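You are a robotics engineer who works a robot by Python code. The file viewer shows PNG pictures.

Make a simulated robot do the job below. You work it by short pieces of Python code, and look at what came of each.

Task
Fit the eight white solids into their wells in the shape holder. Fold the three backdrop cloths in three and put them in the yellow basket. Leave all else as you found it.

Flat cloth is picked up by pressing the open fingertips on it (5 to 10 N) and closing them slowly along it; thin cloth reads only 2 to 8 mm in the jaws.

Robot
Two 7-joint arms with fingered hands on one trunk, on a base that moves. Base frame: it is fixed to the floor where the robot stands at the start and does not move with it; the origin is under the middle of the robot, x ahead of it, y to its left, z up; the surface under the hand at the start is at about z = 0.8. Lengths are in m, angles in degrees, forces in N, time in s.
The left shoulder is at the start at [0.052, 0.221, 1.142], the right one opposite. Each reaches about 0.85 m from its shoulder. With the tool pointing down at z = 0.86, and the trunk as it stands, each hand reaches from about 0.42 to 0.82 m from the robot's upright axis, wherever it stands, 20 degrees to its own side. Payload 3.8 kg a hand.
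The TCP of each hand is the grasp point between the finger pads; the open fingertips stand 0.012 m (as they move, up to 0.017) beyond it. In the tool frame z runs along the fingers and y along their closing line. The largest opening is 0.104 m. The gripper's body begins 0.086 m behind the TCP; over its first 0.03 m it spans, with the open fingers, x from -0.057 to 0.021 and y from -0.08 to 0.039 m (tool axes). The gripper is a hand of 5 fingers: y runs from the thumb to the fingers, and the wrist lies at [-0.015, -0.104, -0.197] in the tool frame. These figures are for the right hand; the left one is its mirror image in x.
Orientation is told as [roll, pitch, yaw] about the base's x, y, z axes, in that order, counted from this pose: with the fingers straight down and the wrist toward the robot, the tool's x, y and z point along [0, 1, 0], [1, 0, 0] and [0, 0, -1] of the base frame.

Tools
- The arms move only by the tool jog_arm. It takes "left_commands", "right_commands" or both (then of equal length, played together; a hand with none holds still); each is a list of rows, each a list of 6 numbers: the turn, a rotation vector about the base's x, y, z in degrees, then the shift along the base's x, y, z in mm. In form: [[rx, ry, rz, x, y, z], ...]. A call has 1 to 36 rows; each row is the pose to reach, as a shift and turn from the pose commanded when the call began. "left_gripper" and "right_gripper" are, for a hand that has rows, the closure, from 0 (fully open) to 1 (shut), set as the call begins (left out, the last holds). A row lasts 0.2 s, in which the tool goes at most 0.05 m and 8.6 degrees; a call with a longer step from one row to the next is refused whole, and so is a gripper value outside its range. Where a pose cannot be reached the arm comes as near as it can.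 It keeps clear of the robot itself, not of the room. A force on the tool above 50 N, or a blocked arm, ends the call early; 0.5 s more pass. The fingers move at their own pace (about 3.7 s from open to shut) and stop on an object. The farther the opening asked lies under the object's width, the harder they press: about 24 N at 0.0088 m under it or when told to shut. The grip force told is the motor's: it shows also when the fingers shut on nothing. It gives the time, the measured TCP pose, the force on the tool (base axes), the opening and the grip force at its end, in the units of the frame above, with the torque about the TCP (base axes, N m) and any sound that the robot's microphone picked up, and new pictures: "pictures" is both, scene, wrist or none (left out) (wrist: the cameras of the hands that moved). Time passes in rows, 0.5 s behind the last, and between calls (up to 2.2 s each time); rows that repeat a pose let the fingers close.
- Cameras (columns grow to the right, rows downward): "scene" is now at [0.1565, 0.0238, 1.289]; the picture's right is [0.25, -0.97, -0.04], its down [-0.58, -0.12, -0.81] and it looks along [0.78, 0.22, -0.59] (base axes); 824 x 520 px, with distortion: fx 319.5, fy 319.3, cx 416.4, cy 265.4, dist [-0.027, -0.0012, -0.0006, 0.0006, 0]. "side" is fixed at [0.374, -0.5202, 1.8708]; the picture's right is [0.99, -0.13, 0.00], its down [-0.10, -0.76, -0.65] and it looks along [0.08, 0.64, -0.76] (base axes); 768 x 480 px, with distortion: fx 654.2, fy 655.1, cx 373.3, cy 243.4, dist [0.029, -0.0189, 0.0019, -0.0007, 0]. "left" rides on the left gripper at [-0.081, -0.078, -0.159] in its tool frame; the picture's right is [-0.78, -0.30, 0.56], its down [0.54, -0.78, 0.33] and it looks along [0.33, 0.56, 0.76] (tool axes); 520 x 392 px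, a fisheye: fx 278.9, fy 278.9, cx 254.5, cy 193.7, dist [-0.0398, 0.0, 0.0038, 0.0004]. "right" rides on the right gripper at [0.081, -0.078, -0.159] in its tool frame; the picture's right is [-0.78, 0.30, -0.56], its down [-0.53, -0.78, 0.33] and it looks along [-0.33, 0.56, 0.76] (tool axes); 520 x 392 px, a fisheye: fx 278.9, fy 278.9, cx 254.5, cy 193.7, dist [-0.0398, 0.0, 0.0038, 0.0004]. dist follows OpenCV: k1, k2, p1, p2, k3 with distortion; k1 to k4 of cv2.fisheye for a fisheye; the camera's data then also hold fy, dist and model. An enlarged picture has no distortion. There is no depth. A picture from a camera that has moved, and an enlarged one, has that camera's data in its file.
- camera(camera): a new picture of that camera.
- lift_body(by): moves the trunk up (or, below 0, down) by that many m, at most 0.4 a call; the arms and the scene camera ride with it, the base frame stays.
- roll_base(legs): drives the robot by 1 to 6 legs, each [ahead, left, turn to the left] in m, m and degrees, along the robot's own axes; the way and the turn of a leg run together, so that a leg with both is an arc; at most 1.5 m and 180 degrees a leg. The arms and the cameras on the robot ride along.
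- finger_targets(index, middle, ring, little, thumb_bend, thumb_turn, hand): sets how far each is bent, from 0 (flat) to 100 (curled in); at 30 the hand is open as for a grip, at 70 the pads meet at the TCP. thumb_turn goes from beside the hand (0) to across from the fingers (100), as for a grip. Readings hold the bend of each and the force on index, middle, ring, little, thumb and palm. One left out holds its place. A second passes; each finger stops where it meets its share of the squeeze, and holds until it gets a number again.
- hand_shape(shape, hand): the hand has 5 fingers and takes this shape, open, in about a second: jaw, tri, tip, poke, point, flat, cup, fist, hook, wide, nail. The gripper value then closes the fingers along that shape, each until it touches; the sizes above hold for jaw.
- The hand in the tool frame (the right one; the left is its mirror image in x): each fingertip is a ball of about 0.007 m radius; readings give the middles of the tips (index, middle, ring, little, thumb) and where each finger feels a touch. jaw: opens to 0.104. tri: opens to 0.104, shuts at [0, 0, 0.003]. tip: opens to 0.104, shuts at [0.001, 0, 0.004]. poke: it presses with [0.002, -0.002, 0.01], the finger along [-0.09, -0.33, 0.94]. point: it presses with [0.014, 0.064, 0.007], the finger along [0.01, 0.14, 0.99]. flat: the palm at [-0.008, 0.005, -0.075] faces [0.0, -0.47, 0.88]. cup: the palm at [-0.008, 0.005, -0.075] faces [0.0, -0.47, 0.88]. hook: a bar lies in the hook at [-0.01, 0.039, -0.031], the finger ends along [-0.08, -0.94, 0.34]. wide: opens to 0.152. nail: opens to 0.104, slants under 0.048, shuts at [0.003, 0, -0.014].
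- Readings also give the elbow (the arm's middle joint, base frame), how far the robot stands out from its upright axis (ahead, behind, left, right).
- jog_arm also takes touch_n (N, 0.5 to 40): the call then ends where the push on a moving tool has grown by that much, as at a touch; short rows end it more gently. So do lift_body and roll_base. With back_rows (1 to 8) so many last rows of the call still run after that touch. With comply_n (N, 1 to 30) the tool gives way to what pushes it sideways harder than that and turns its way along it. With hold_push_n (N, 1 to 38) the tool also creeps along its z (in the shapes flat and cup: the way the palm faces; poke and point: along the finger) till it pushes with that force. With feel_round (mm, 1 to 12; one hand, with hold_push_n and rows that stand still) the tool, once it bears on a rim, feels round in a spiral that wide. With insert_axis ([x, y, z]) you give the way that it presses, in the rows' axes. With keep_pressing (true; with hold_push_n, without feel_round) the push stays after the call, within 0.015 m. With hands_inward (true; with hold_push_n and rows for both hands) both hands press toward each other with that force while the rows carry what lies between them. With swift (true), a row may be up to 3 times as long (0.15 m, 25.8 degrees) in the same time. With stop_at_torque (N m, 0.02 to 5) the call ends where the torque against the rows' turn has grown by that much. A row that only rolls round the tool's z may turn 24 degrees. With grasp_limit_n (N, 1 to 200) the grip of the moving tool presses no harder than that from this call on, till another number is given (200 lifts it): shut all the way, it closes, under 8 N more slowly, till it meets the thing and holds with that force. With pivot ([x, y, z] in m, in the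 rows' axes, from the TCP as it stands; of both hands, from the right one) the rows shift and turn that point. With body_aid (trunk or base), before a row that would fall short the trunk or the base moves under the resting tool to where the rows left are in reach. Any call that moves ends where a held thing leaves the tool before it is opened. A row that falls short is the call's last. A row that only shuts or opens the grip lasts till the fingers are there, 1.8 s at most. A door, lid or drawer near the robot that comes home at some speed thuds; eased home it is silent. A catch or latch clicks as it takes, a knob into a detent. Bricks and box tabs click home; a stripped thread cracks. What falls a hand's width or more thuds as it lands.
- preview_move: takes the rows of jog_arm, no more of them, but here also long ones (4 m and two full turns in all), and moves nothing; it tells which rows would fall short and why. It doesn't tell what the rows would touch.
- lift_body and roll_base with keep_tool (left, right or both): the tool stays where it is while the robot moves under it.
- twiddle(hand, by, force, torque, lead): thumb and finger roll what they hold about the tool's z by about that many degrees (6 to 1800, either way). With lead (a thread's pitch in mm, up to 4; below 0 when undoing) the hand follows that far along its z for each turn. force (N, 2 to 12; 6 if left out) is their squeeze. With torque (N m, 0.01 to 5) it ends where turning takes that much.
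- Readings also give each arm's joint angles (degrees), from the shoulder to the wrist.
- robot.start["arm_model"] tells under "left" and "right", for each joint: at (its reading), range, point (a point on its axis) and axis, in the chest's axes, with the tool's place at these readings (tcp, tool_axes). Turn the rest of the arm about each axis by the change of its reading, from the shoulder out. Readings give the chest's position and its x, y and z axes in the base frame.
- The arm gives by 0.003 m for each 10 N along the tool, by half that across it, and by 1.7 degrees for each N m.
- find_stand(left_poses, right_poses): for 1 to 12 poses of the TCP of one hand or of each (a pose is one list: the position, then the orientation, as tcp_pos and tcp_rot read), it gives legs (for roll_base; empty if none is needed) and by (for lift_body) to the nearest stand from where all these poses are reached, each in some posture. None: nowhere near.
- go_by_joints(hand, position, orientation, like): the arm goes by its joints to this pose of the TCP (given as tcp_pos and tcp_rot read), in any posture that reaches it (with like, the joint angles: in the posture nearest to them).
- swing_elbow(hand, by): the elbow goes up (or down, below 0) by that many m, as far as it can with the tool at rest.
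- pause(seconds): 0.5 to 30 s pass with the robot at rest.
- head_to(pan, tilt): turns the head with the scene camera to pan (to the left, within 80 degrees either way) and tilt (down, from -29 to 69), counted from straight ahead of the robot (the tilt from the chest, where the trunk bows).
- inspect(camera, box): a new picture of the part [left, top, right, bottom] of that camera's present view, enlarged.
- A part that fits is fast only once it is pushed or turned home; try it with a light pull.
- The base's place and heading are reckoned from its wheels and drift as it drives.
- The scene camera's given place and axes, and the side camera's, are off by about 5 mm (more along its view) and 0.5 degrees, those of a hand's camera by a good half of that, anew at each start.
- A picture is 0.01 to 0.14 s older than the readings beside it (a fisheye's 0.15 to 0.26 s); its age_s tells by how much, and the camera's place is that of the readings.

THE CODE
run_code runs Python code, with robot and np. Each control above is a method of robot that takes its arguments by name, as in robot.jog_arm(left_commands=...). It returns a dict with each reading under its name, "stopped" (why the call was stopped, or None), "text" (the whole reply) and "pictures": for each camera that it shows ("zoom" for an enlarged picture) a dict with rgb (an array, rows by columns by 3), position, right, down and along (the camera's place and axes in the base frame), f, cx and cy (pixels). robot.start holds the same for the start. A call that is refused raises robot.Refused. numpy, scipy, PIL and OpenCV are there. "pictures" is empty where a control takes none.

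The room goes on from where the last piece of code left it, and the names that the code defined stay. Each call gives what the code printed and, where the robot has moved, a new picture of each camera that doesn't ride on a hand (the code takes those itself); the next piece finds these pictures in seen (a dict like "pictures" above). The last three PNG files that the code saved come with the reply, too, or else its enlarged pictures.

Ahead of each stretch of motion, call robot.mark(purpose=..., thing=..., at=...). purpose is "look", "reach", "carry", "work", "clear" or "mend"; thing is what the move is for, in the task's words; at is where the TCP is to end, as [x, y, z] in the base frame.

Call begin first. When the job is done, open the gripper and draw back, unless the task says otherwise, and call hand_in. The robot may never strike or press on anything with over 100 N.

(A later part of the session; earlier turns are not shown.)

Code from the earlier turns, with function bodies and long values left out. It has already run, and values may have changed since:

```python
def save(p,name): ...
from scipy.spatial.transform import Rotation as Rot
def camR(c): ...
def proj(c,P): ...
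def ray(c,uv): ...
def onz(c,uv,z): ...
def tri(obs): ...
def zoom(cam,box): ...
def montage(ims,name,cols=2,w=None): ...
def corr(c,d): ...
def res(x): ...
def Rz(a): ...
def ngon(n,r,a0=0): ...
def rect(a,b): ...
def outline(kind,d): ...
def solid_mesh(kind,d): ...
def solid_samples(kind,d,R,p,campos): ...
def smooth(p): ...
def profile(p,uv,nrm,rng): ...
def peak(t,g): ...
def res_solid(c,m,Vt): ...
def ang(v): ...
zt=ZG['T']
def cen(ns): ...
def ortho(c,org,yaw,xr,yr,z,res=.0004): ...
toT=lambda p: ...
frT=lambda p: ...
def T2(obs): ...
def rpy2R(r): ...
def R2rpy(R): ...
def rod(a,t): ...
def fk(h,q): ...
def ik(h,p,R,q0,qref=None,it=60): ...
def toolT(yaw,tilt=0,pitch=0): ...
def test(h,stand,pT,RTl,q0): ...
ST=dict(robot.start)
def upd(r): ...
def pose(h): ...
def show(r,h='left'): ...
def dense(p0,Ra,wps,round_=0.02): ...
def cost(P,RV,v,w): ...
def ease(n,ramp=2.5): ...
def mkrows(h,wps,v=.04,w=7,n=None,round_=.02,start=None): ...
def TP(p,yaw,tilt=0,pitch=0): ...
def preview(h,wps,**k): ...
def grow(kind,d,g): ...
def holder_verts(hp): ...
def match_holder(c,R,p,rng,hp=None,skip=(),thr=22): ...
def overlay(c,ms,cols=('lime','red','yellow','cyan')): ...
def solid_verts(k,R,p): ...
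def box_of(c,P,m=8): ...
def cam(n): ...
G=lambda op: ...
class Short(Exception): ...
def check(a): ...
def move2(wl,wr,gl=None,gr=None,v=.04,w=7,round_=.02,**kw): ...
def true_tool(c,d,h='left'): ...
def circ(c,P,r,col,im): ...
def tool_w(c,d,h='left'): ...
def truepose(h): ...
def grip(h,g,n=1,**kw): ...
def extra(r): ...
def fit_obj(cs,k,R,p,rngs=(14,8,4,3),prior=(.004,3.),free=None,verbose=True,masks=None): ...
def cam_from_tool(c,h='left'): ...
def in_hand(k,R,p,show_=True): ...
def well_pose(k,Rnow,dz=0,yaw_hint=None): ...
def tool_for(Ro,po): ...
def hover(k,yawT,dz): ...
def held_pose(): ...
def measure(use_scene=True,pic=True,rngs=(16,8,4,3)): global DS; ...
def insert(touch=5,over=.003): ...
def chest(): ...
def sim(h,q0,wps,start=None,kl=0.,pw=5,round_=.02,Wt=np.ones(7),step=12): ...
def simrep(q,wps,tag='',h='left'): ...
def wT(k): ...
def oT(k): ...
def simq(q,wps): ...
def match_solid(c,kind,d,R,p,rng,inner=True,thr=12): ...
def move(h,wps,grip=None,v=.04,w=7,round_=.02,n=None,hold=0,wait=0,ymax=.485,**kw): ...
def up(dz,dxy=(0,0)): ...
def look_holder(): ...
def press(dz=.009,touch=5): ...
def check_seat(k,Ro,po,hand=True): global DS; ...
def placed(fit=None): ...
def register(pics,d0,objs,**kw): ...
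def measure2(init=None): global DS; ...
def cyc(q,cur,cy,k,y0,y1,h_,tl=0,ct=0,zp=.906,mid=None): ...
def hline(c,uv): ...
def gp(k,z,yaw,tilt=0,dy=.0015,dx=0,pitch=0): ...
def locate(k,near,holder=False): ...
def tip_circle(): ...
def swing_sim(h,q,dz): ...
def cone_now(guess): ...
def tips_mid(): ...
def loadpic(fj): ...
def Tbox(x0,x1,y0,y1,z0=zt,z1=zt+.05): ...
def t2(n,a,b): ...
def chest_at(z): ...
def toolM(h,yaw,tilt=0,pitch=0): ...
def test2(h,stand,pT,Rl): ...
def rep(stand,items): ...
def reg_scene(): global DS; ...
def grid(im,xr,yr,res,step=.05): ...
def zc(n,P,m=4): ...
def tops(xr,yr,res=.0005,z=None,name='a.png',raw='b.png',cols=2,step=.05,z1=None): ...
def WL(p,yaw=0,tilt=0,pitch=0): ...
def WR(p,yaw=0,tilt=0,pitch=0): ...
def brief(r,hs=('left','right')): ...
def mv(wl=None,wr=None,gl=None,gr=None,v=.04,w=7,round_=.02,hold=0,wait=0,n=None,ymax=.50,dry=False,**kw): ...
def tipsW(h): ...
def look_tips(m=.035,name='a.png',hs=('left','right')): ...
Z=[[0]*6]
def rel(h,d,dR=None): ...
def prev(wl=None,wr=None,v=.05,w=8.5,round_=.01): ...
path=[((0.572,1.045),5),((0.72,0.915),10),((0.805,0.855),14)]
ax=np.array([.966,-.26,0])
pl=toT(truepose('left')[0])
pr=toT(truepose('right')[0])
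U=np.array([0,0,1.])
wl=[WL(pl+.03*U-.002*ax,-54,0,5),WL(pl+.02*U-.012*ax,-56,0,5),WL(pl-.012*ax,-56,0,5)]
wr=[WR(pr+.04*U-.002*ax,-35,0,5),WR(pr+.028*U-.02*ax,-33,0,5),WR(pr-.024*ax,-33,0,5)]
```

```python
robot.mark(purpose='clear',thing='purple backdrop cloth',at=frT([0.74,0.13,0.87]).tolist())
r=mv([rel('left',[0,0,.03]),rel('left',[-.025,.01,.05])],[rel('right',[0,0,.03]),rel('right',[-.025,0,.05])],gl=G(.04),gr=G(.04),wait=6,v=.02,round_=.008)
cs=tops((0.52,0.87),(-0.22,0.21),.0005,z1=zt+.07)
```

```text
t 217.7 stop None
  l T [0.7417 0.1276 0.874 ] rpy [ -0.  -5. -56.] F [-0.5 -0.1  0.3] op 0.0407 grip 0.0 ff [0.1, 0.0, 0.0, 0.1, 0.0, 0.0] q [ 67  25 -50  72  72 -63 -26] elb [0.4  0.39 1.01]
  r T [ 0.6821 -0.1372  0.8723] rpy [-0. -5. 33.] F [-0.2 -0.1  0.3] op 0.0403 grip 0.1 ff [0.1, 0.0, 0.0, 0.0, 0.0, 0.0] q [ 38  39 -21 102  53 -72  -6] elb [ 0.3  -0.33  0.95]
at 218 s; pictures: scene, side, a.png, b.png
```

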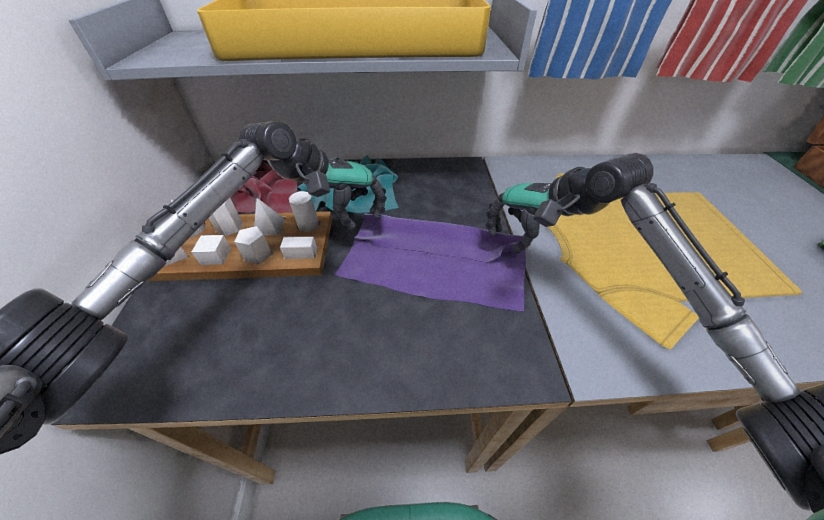

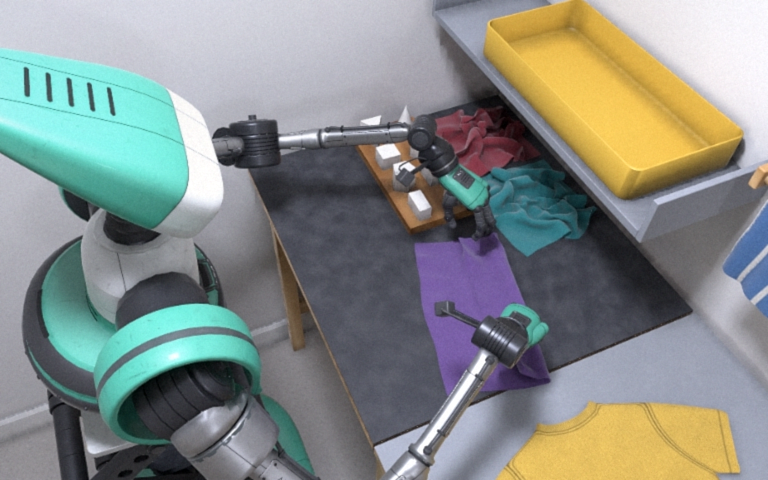

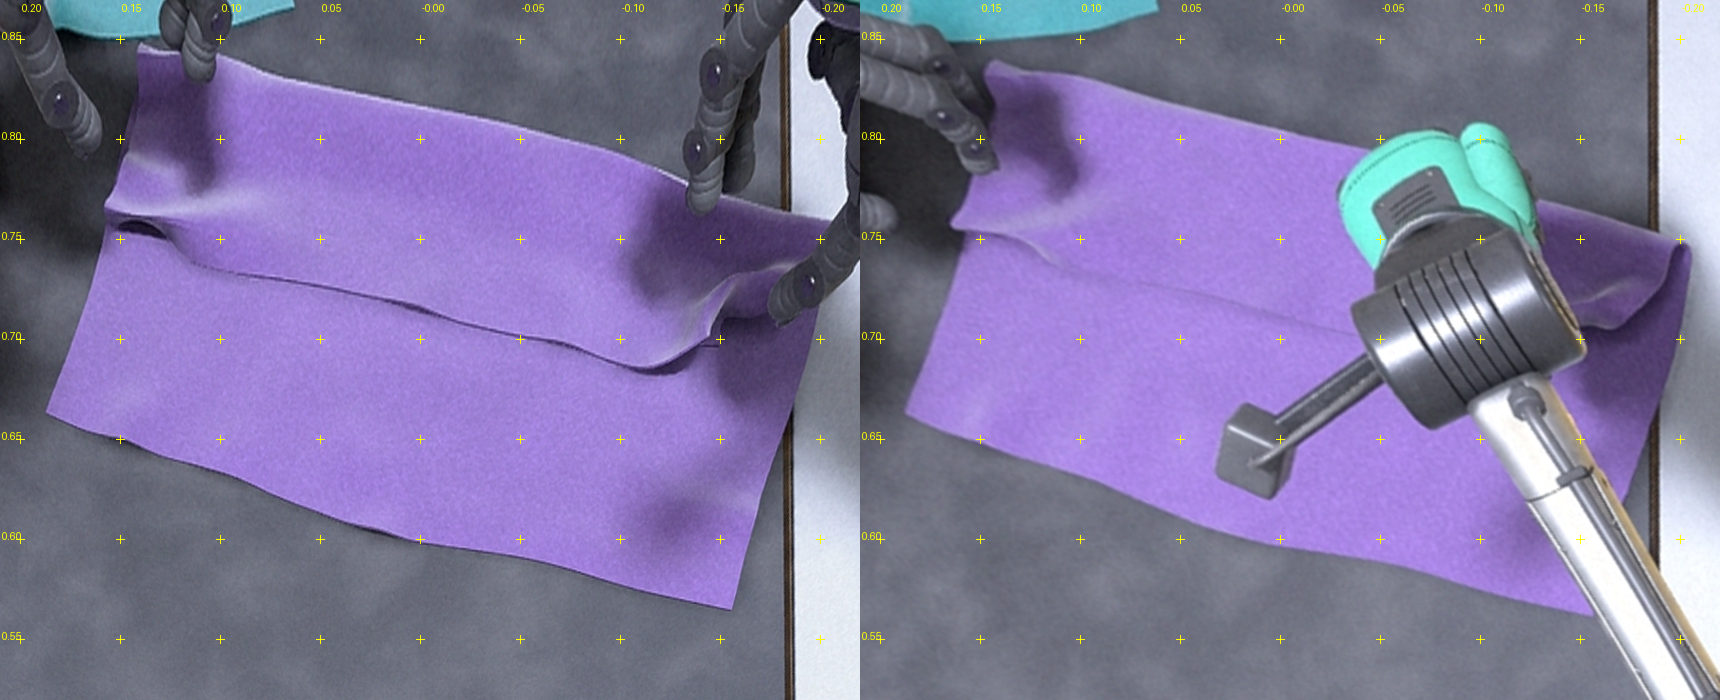

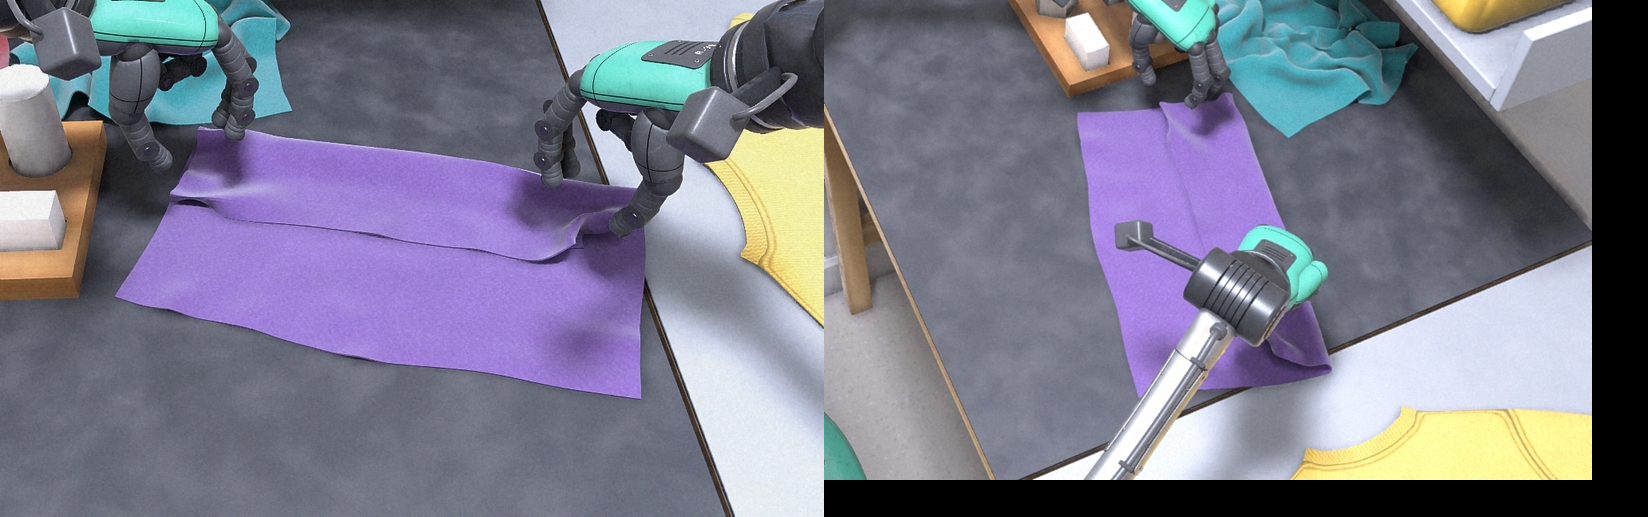

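```python
ims=[]
for n in ('scene','side'):
    for P in (Tbox(.72,.85,.09,.19,zt,zt+.02),Tbox(.66,.77,-.21,-.10,zt,zt+.02)): ims.append(zc(n,P)['rgb'])
montage(ims,'a.png')
montage([zoom('left',[190,130,400,320])['rgb'],zoom('right',[110,130,330,330])['rgb']],'b.png')
```

```text
at 218 s; pictures: a.png, b.png
```

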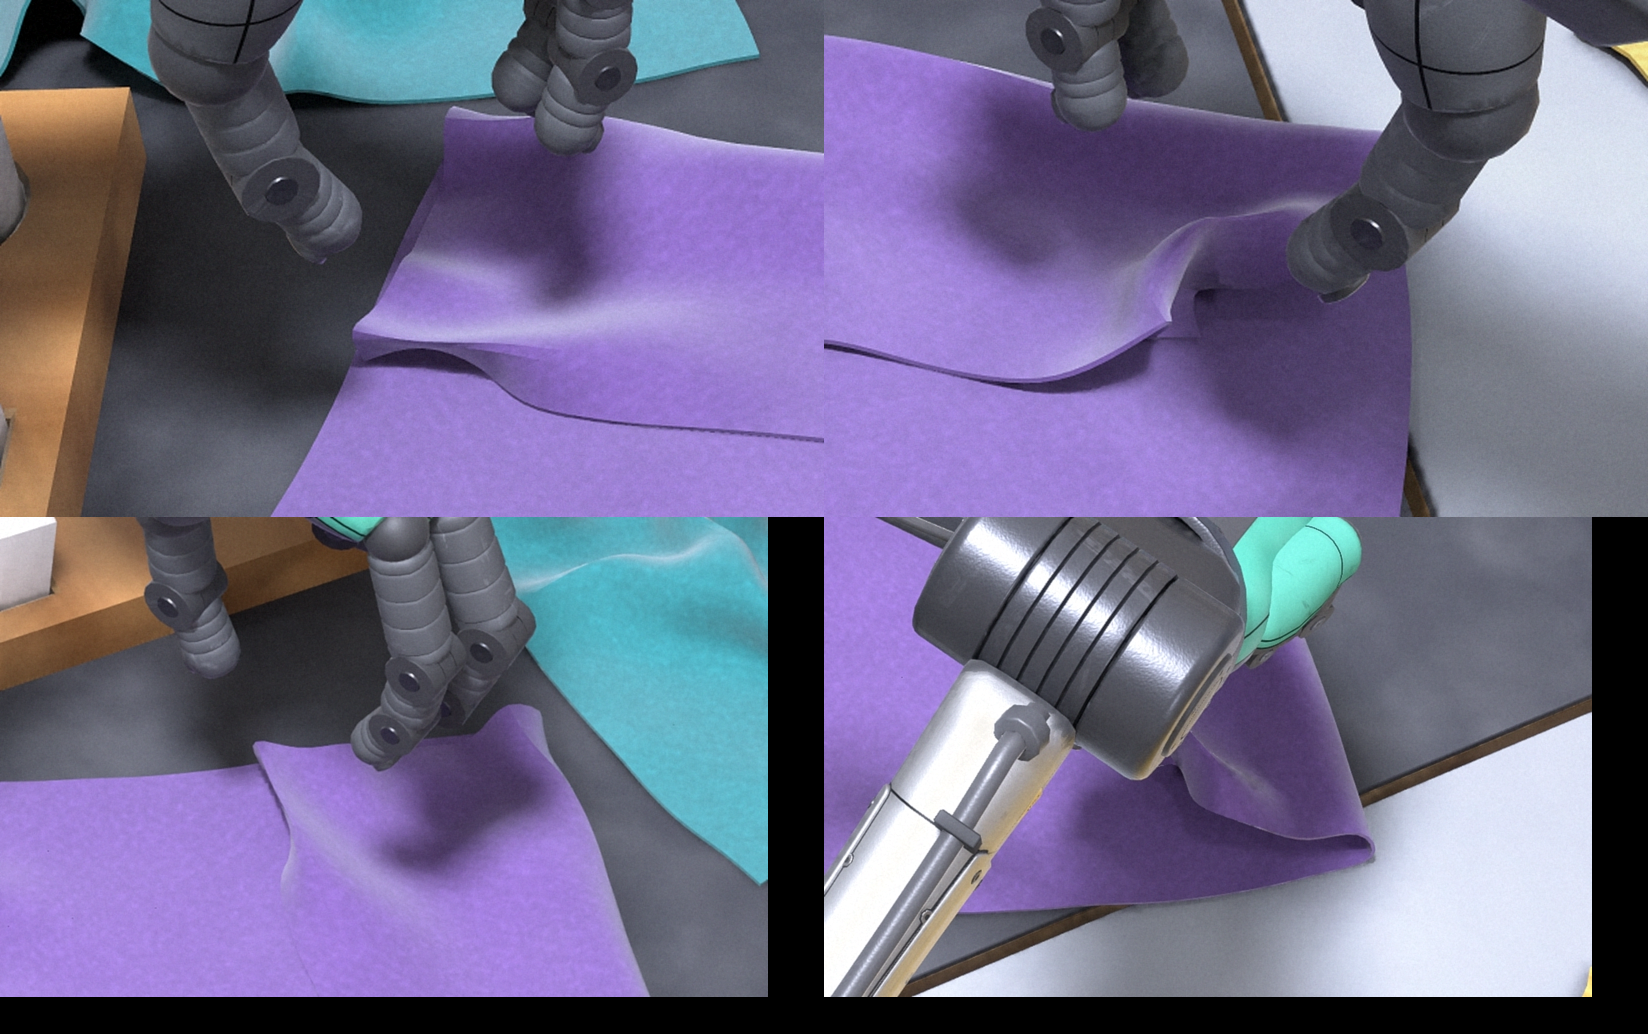

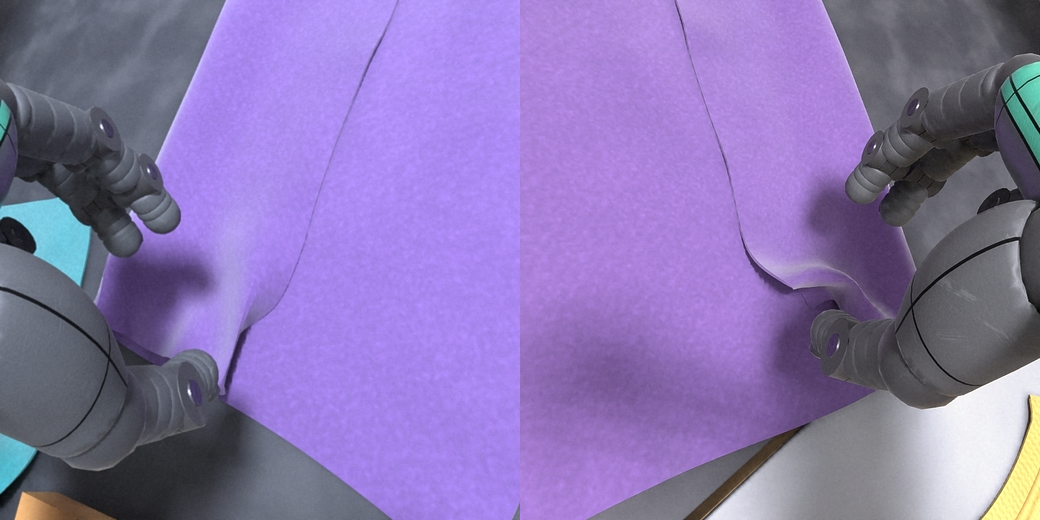

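```python
robot.mark(purpose='reach',thing='purple backdrop cloth (near corners)',at=frT([0.666,0.162,0.815]).tolist())
pL=np.array([0.666,0.162,zt+.0165]); pR=np.array([0.580,-0.137,zt+.0175])
r=mv([WL(pL+[.005,-.003,.035],-21,0,3),WL(pL,-19,0,3)],[WR(pR+[.005,0,.035],10,0,3),WR(pR,12,0,3)],gl=G(.028),gr=G(.028),v=.03,w=7,round_=.008)
r=upd(robot.jog_arm(left_commands=Z*3,right_commands=Z*3,hold_push_n=6)); brief(r)
def handz(name='b.png'): montage([zoom('left',[170,150,350,330])['rgb'],zoom('right',[170,150,350,330])['rgb']],name)
look_tips(); handz()
```

```text
t 220.2 stop None
  l T [0.6655 0.1622 0.8174] rpy [  0.  -3. -19.] F [-0.3 -0.3  0.2] op 0.0274 grip 0.2 ff [0.1, 0.1, 0.0, 0.0, 0.0, 0.0] q [ 51  38 -54 104  34 -66  34] elb [0.34 0.45 0.97]
  r T [ 0.58   -0.1371  0.8194] rpy [  0.  -3. -12.] F [-0.2 -0.1  0.6] op 0.0274 grip 0.0 ff [0.0, 0.0, 0.0, 0.1, 0.1, 0.0] q [ 16  37 -23 127   9 -87  49] elb [ 0.22 -0.32  0.9 ]
t 221.2 stop None
  l T [0.6655 0.1619 0.8137] rpy [  0.  -3. -19.] F [-0.6  0.5  5.7] op 0.0278 grip 0.0 ff [0.0, 0.0, 0.1, 0.0, 5.4, 0.0] q [ 51  38 -54 103  34 -65  33] elb [0.34 0.44 0.97]
  r T [ 0.5799 -0.137   0.8155] rpy [  0.  -3. -12.] F [-0.7 -0.6  6.4] op 0.0276 grip 0.0 ff [0.0, 0.1, 0.0, 0.0, 6.4, 0.0] q [ 16  37 -24 127   9 -86  49] elb [ 0.22 -0.32  0.9 ]
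at 221 s; pictures: scene, side, a.png, b.png
```

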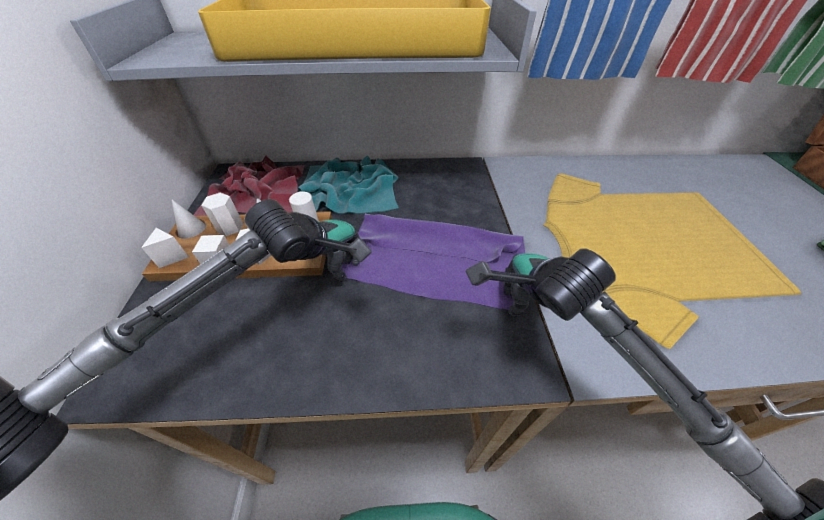

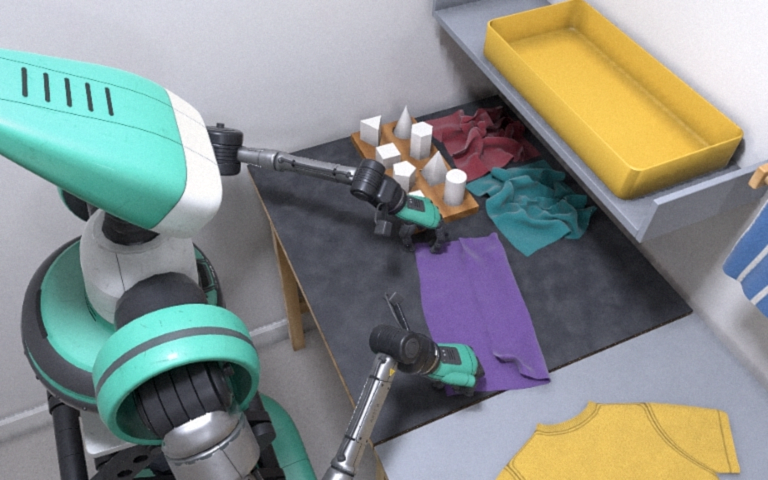

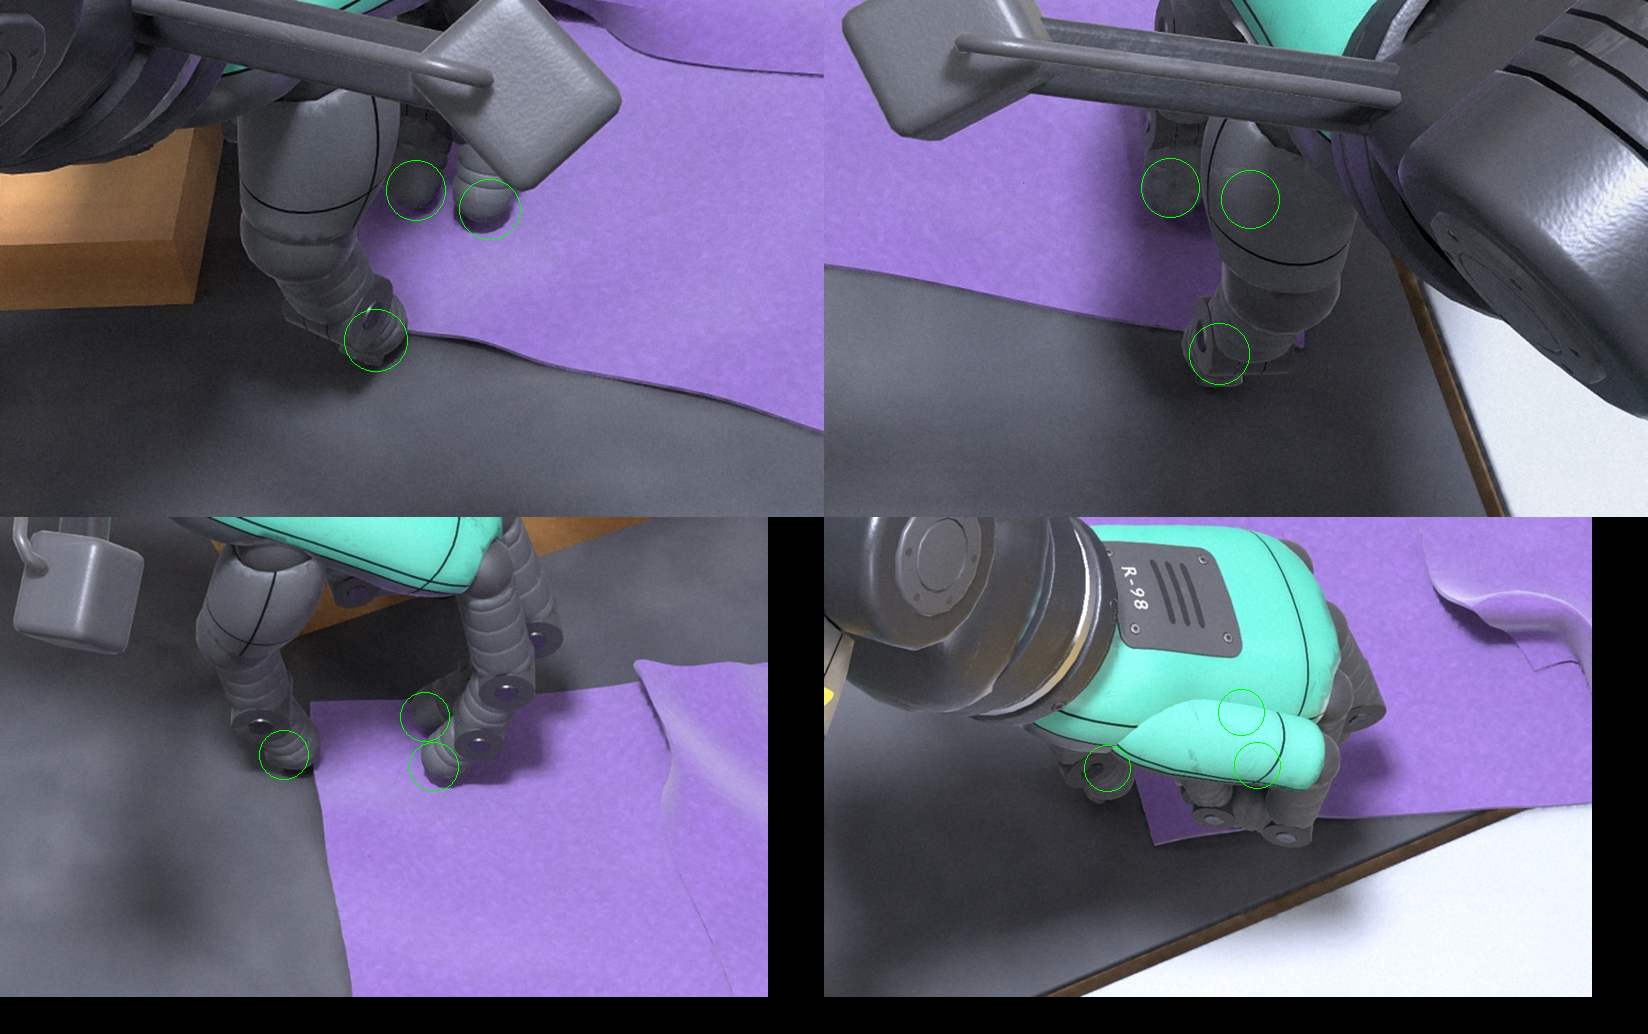

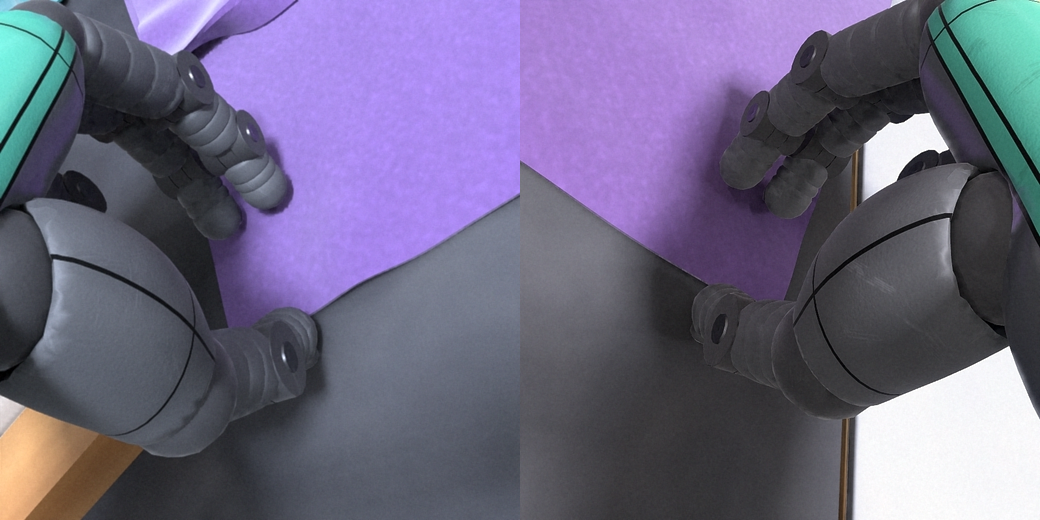

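```python
def tiltrows(h,deg,n=2,about=4,hold=2):
    p,R=truepose(h); th=np.array(ST[h+'_fingertips'][about]); pv=R@th
    axis=np.cross(R[:,1],R[:,2]); axis/=np.linalg.norm(axis)   # +deg lowers the fingers
    rows=[]
    for k in range(1,n+1):
        rv=axis*np.radians(deg)*k/n; d=pv-Rot.from_rotvec(rv).as_matrix()@pv
        rows.append(np.r_[np.degrees(rv),d*1000].round(3).tolist())
    return rows+[rows[-1]]*hold
a=dict(left_commands=tiltrows('left',2.5),right_commands=tiltrows('right',2.5)); print(a['left_commands'][-1])
assert a['left_commands'][-1][5]<0
r=upd(robot.jog_arm(**a,hold_push_n=7)); brief(r)
```

```text
[0.141, 2.496, 0.009, 0.182, -0.007, -0.903]
t 222.5 stop None
  l T [0.6664 0.1612 0.8125] rpy [  0.  -0. -19.] F [0.1 0.7 5.3] op 0.0288 grip 0.0 ff [0.0, 0.0, 0.0, 0.0, 2.7, 0.0] q [ 52  36 -54 101  36 -67  32] elb [0.34 0.44 0.97]
  r T [ 0.5806 -0.1371  0.8147] rpy [  0.  -1. -12.] F [-0.1 -0.4  6.3] op 0.0283 grip 0.0 ff [0.0, 0.0, 0.1, 0.0, 3.7, 0.0] q [ 17  36 -23 126  11 -88  48] elb [ 0.23 -0.32  0.9 ]
at 223 s; pictures: scene, side
```

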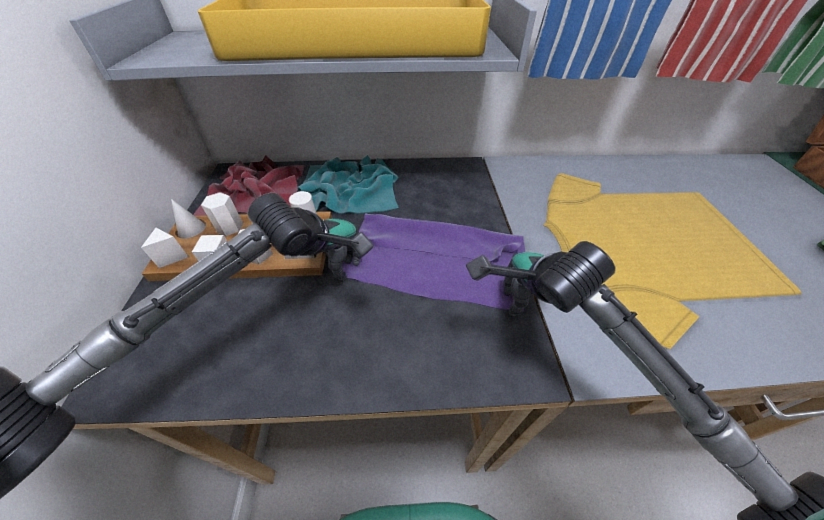

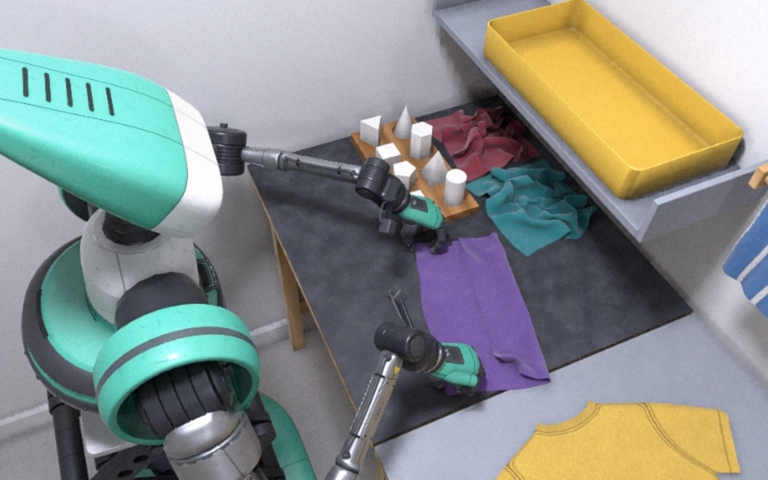

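```python
r=upd(robot.jog_arm(left_commands=Z*6,right_commands=Z*6,left_gripper=1.,right_gripper=1.,hold_push_n=7)); brief(r)
look_tips(); handz(); print(ST['left_fingertips'],ST['right_fingertips'])
```

```text
t 226.0 stop None
  l T [0.6658 0.1612 0.8127] rpy [  0.  -1. -19.] F [-1.9  0.   7.2] op 0.0 grip 23.3 ff [0.1, 0.0, 0.0, 0.0, 0.0, 0.1] q [ 52  36 -54 101  36 -67  32] elb [0.34 0.44 0.97]
  r T [ 0.5801 -0.1372  0.8158] rpy [  0.  -1. -12.] F [ 0.4 -0.4  5.8] op 0.0 grip 24.1 ff [0.0, 0.0, 0.0, 0.0, 0.0, 0.0] q [ 17  36 -23 126  11 -88  48] elb [ 0.23 -0.32  0.9 ]
[[-0.0092, 0.0027, 0.004], [0.0097, -0.0003, 0.0023], [0.0246, -0.0043, -0.0647], [0.0362, -0.0054, -0.0712], [-0.0003, -0.0065, 0.003]] [[0.0091, 0.001, 0.0041], [-0.0089, 0.0025, 0.0038], [-0.0249, -0.0051, -0.065], [-0.0374, -0.0064, -0.0702], [0.0002, -0.0103, 0.0042]]
at 226 s; pictures: scene, side, a.png, b.png
```

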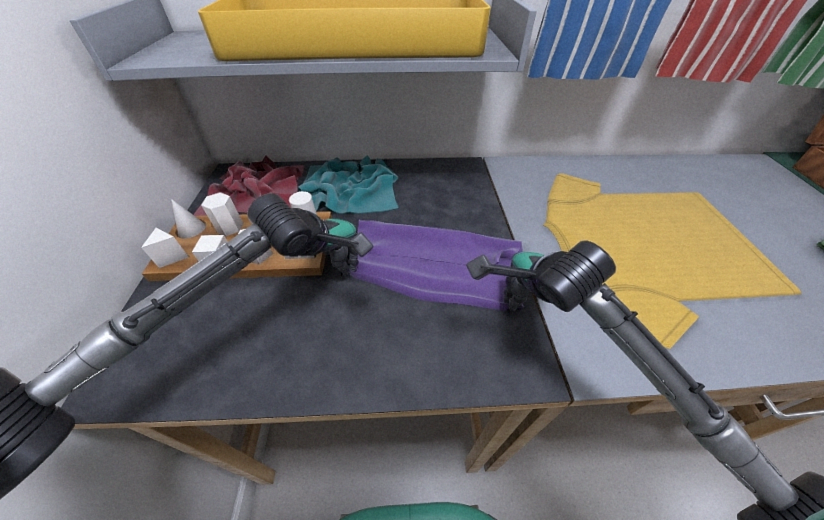

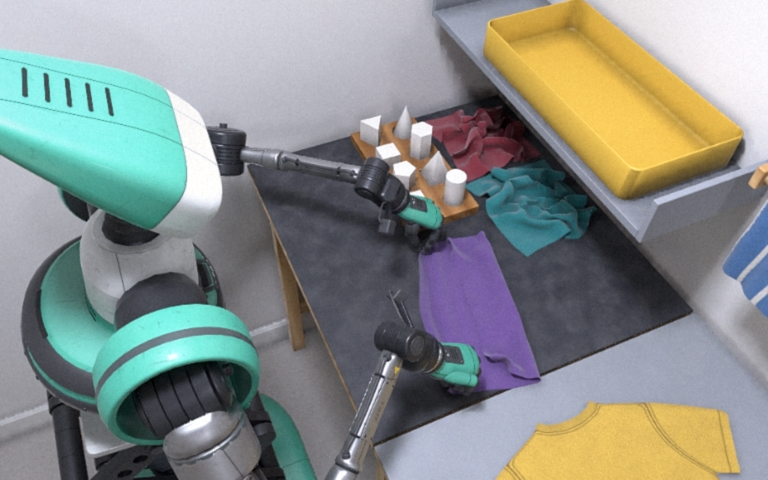

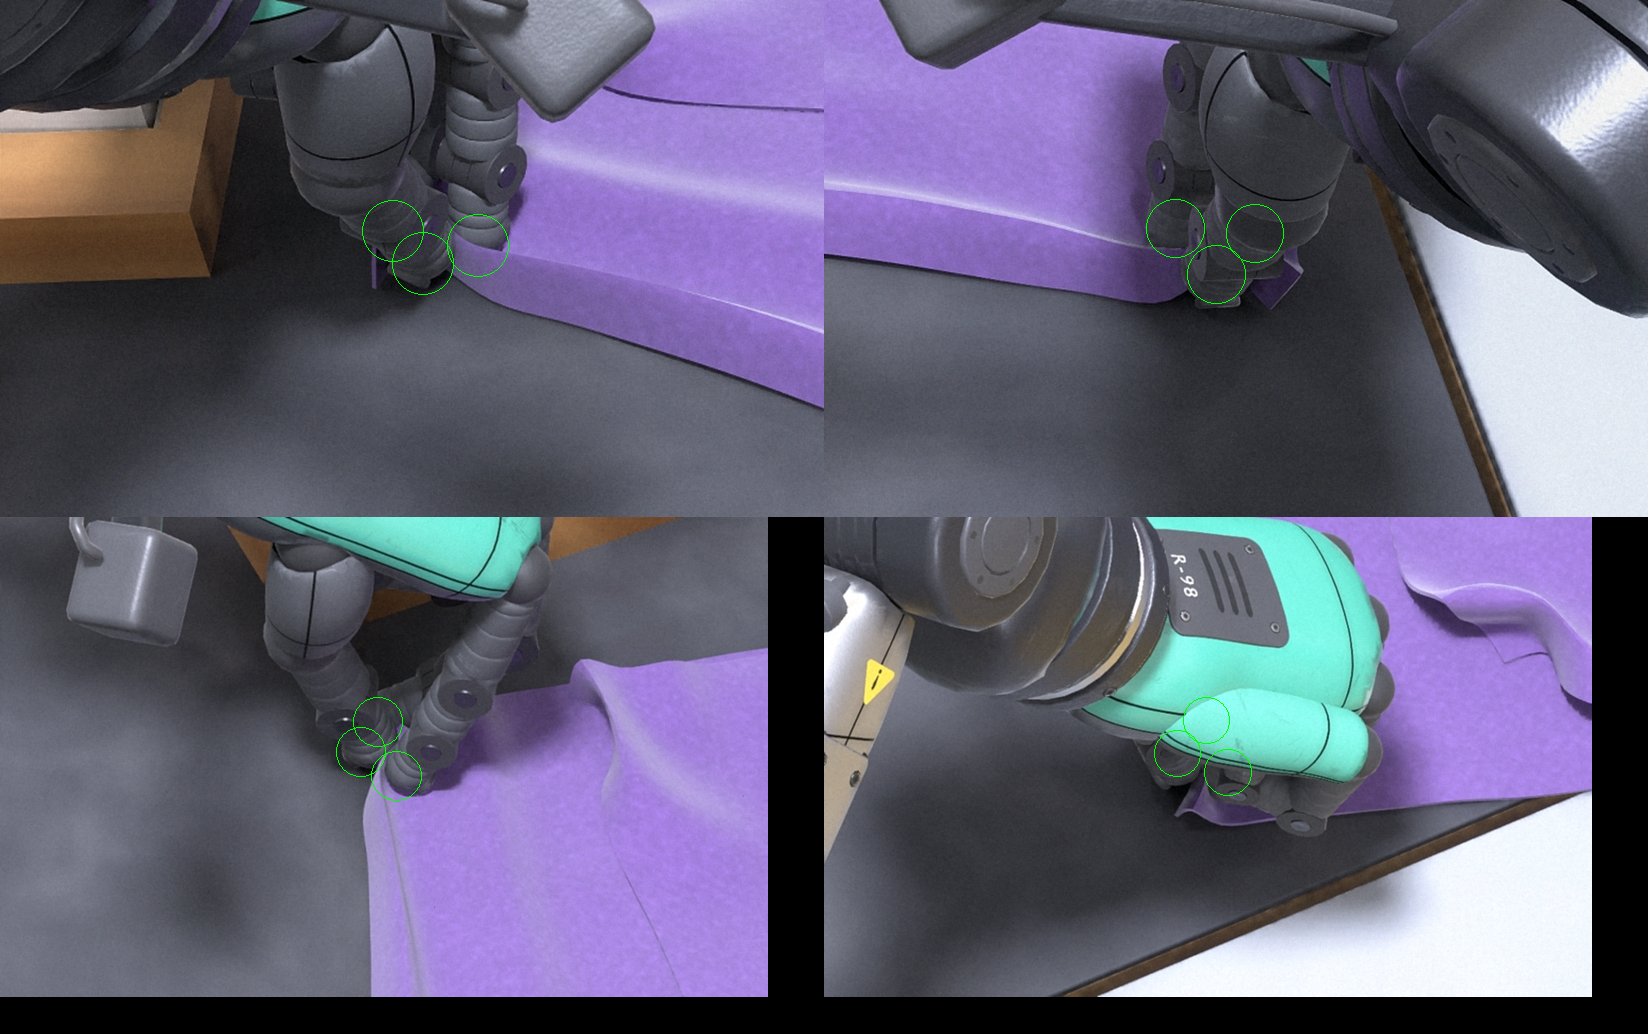

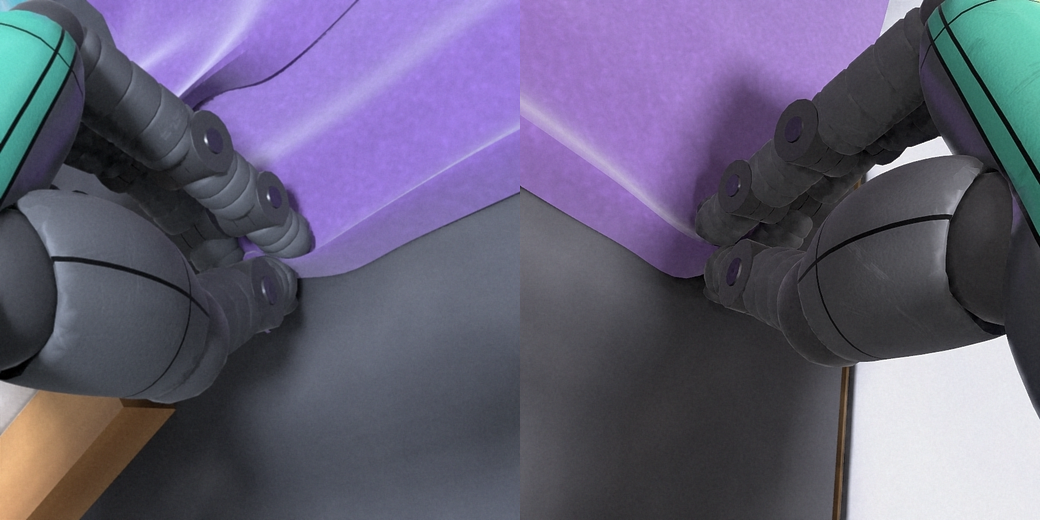

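```python
cs=tops((0.52,0.87),(-0.22,0.21),.0005,z=zt+.004,z1=zt+.03,raw=None)
```

```text
at 226 s; pictures: a.png
```

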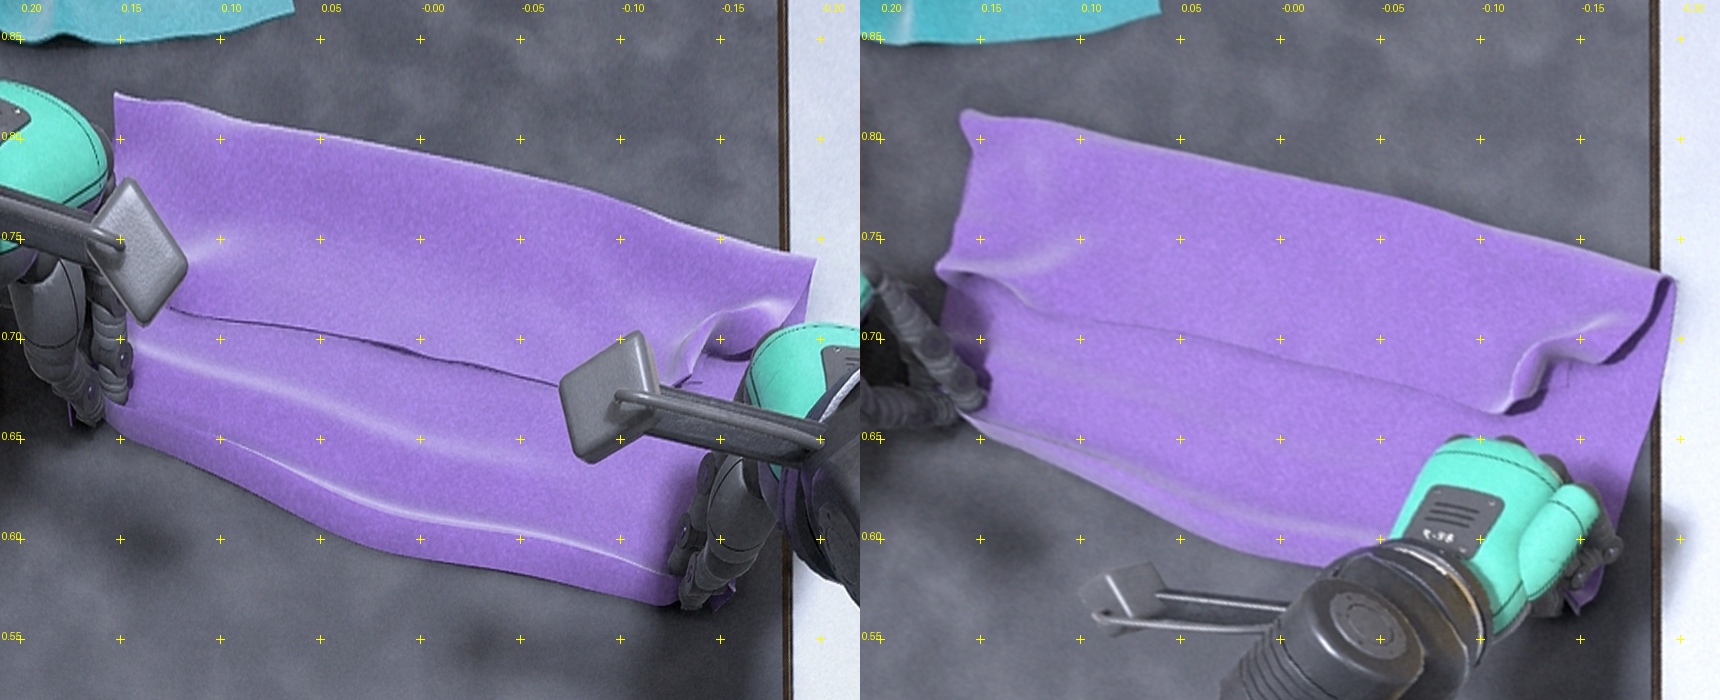

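```python
robot.mark(purpose='work',thing='purple backdrop cloth (fold near third)',at=frT([0.782,0.135,0.832]).tolist())
def arc(h,end,H,yaw0,yaw1,p1=-12,n=6):
    s=toT(truepose(h)[0]); e=np.array(end); W=WL if h=='left' else WR; out=[]
    for u in np.linspace(0,1,n+1)[1:]:
        f=(1-np.cos(np.pi*u))/2*.6+u*.4; p=s+(e-s)*f; p[2]=s[2]+(e[2]-s[2])*f+np.sin(np.pi*u)*(H-(s[2]+e[2])/2)
        out.append(W(p,yaw0+(yaw1-yaw0)*u,0,p1*u))
    return out
wl=arc('left',(0.782,0.135,zt+.031),.873,-19,-16); wr=arc('right',(0.713,-0.166,zt+.031),.876,12,13)
r=mv(wl,wr,v=.016,w=4,round_=.005)
cs=tops((0.58,0.87),(-0.22,0.21),.0005,z=zt+.006,z1=zt+.04); handz('c.png')
```

```text
t 229.5 stop None
  l T [0.7829 0.1355 0.8291] rpy [  0.  12. -16.] F [-1.2 -0.5  0. ] op 0.0 grip 23.8 ff [0.1, 0.0, 0.0, 0.0, 0.0, 0.1] q [ 74   9 -54  49  44 -71  14] elb [0.43 0.31 1.03]
  r T [ 0.7133 -0.1658  0.829 ] rpy [  0.  12. -13.] F [-0.5 -0.1  0.2] op 0.0 grip 24.1 ff [0.1, 0.0, 0.1, 0.1, 0.0, 0.0] q [ 47  24 -24  85  22 -91  32] elb [ 0.35 -0.27  0.94]
at 230 s; pictures: scene, side, a.png, b.png, c.png
```

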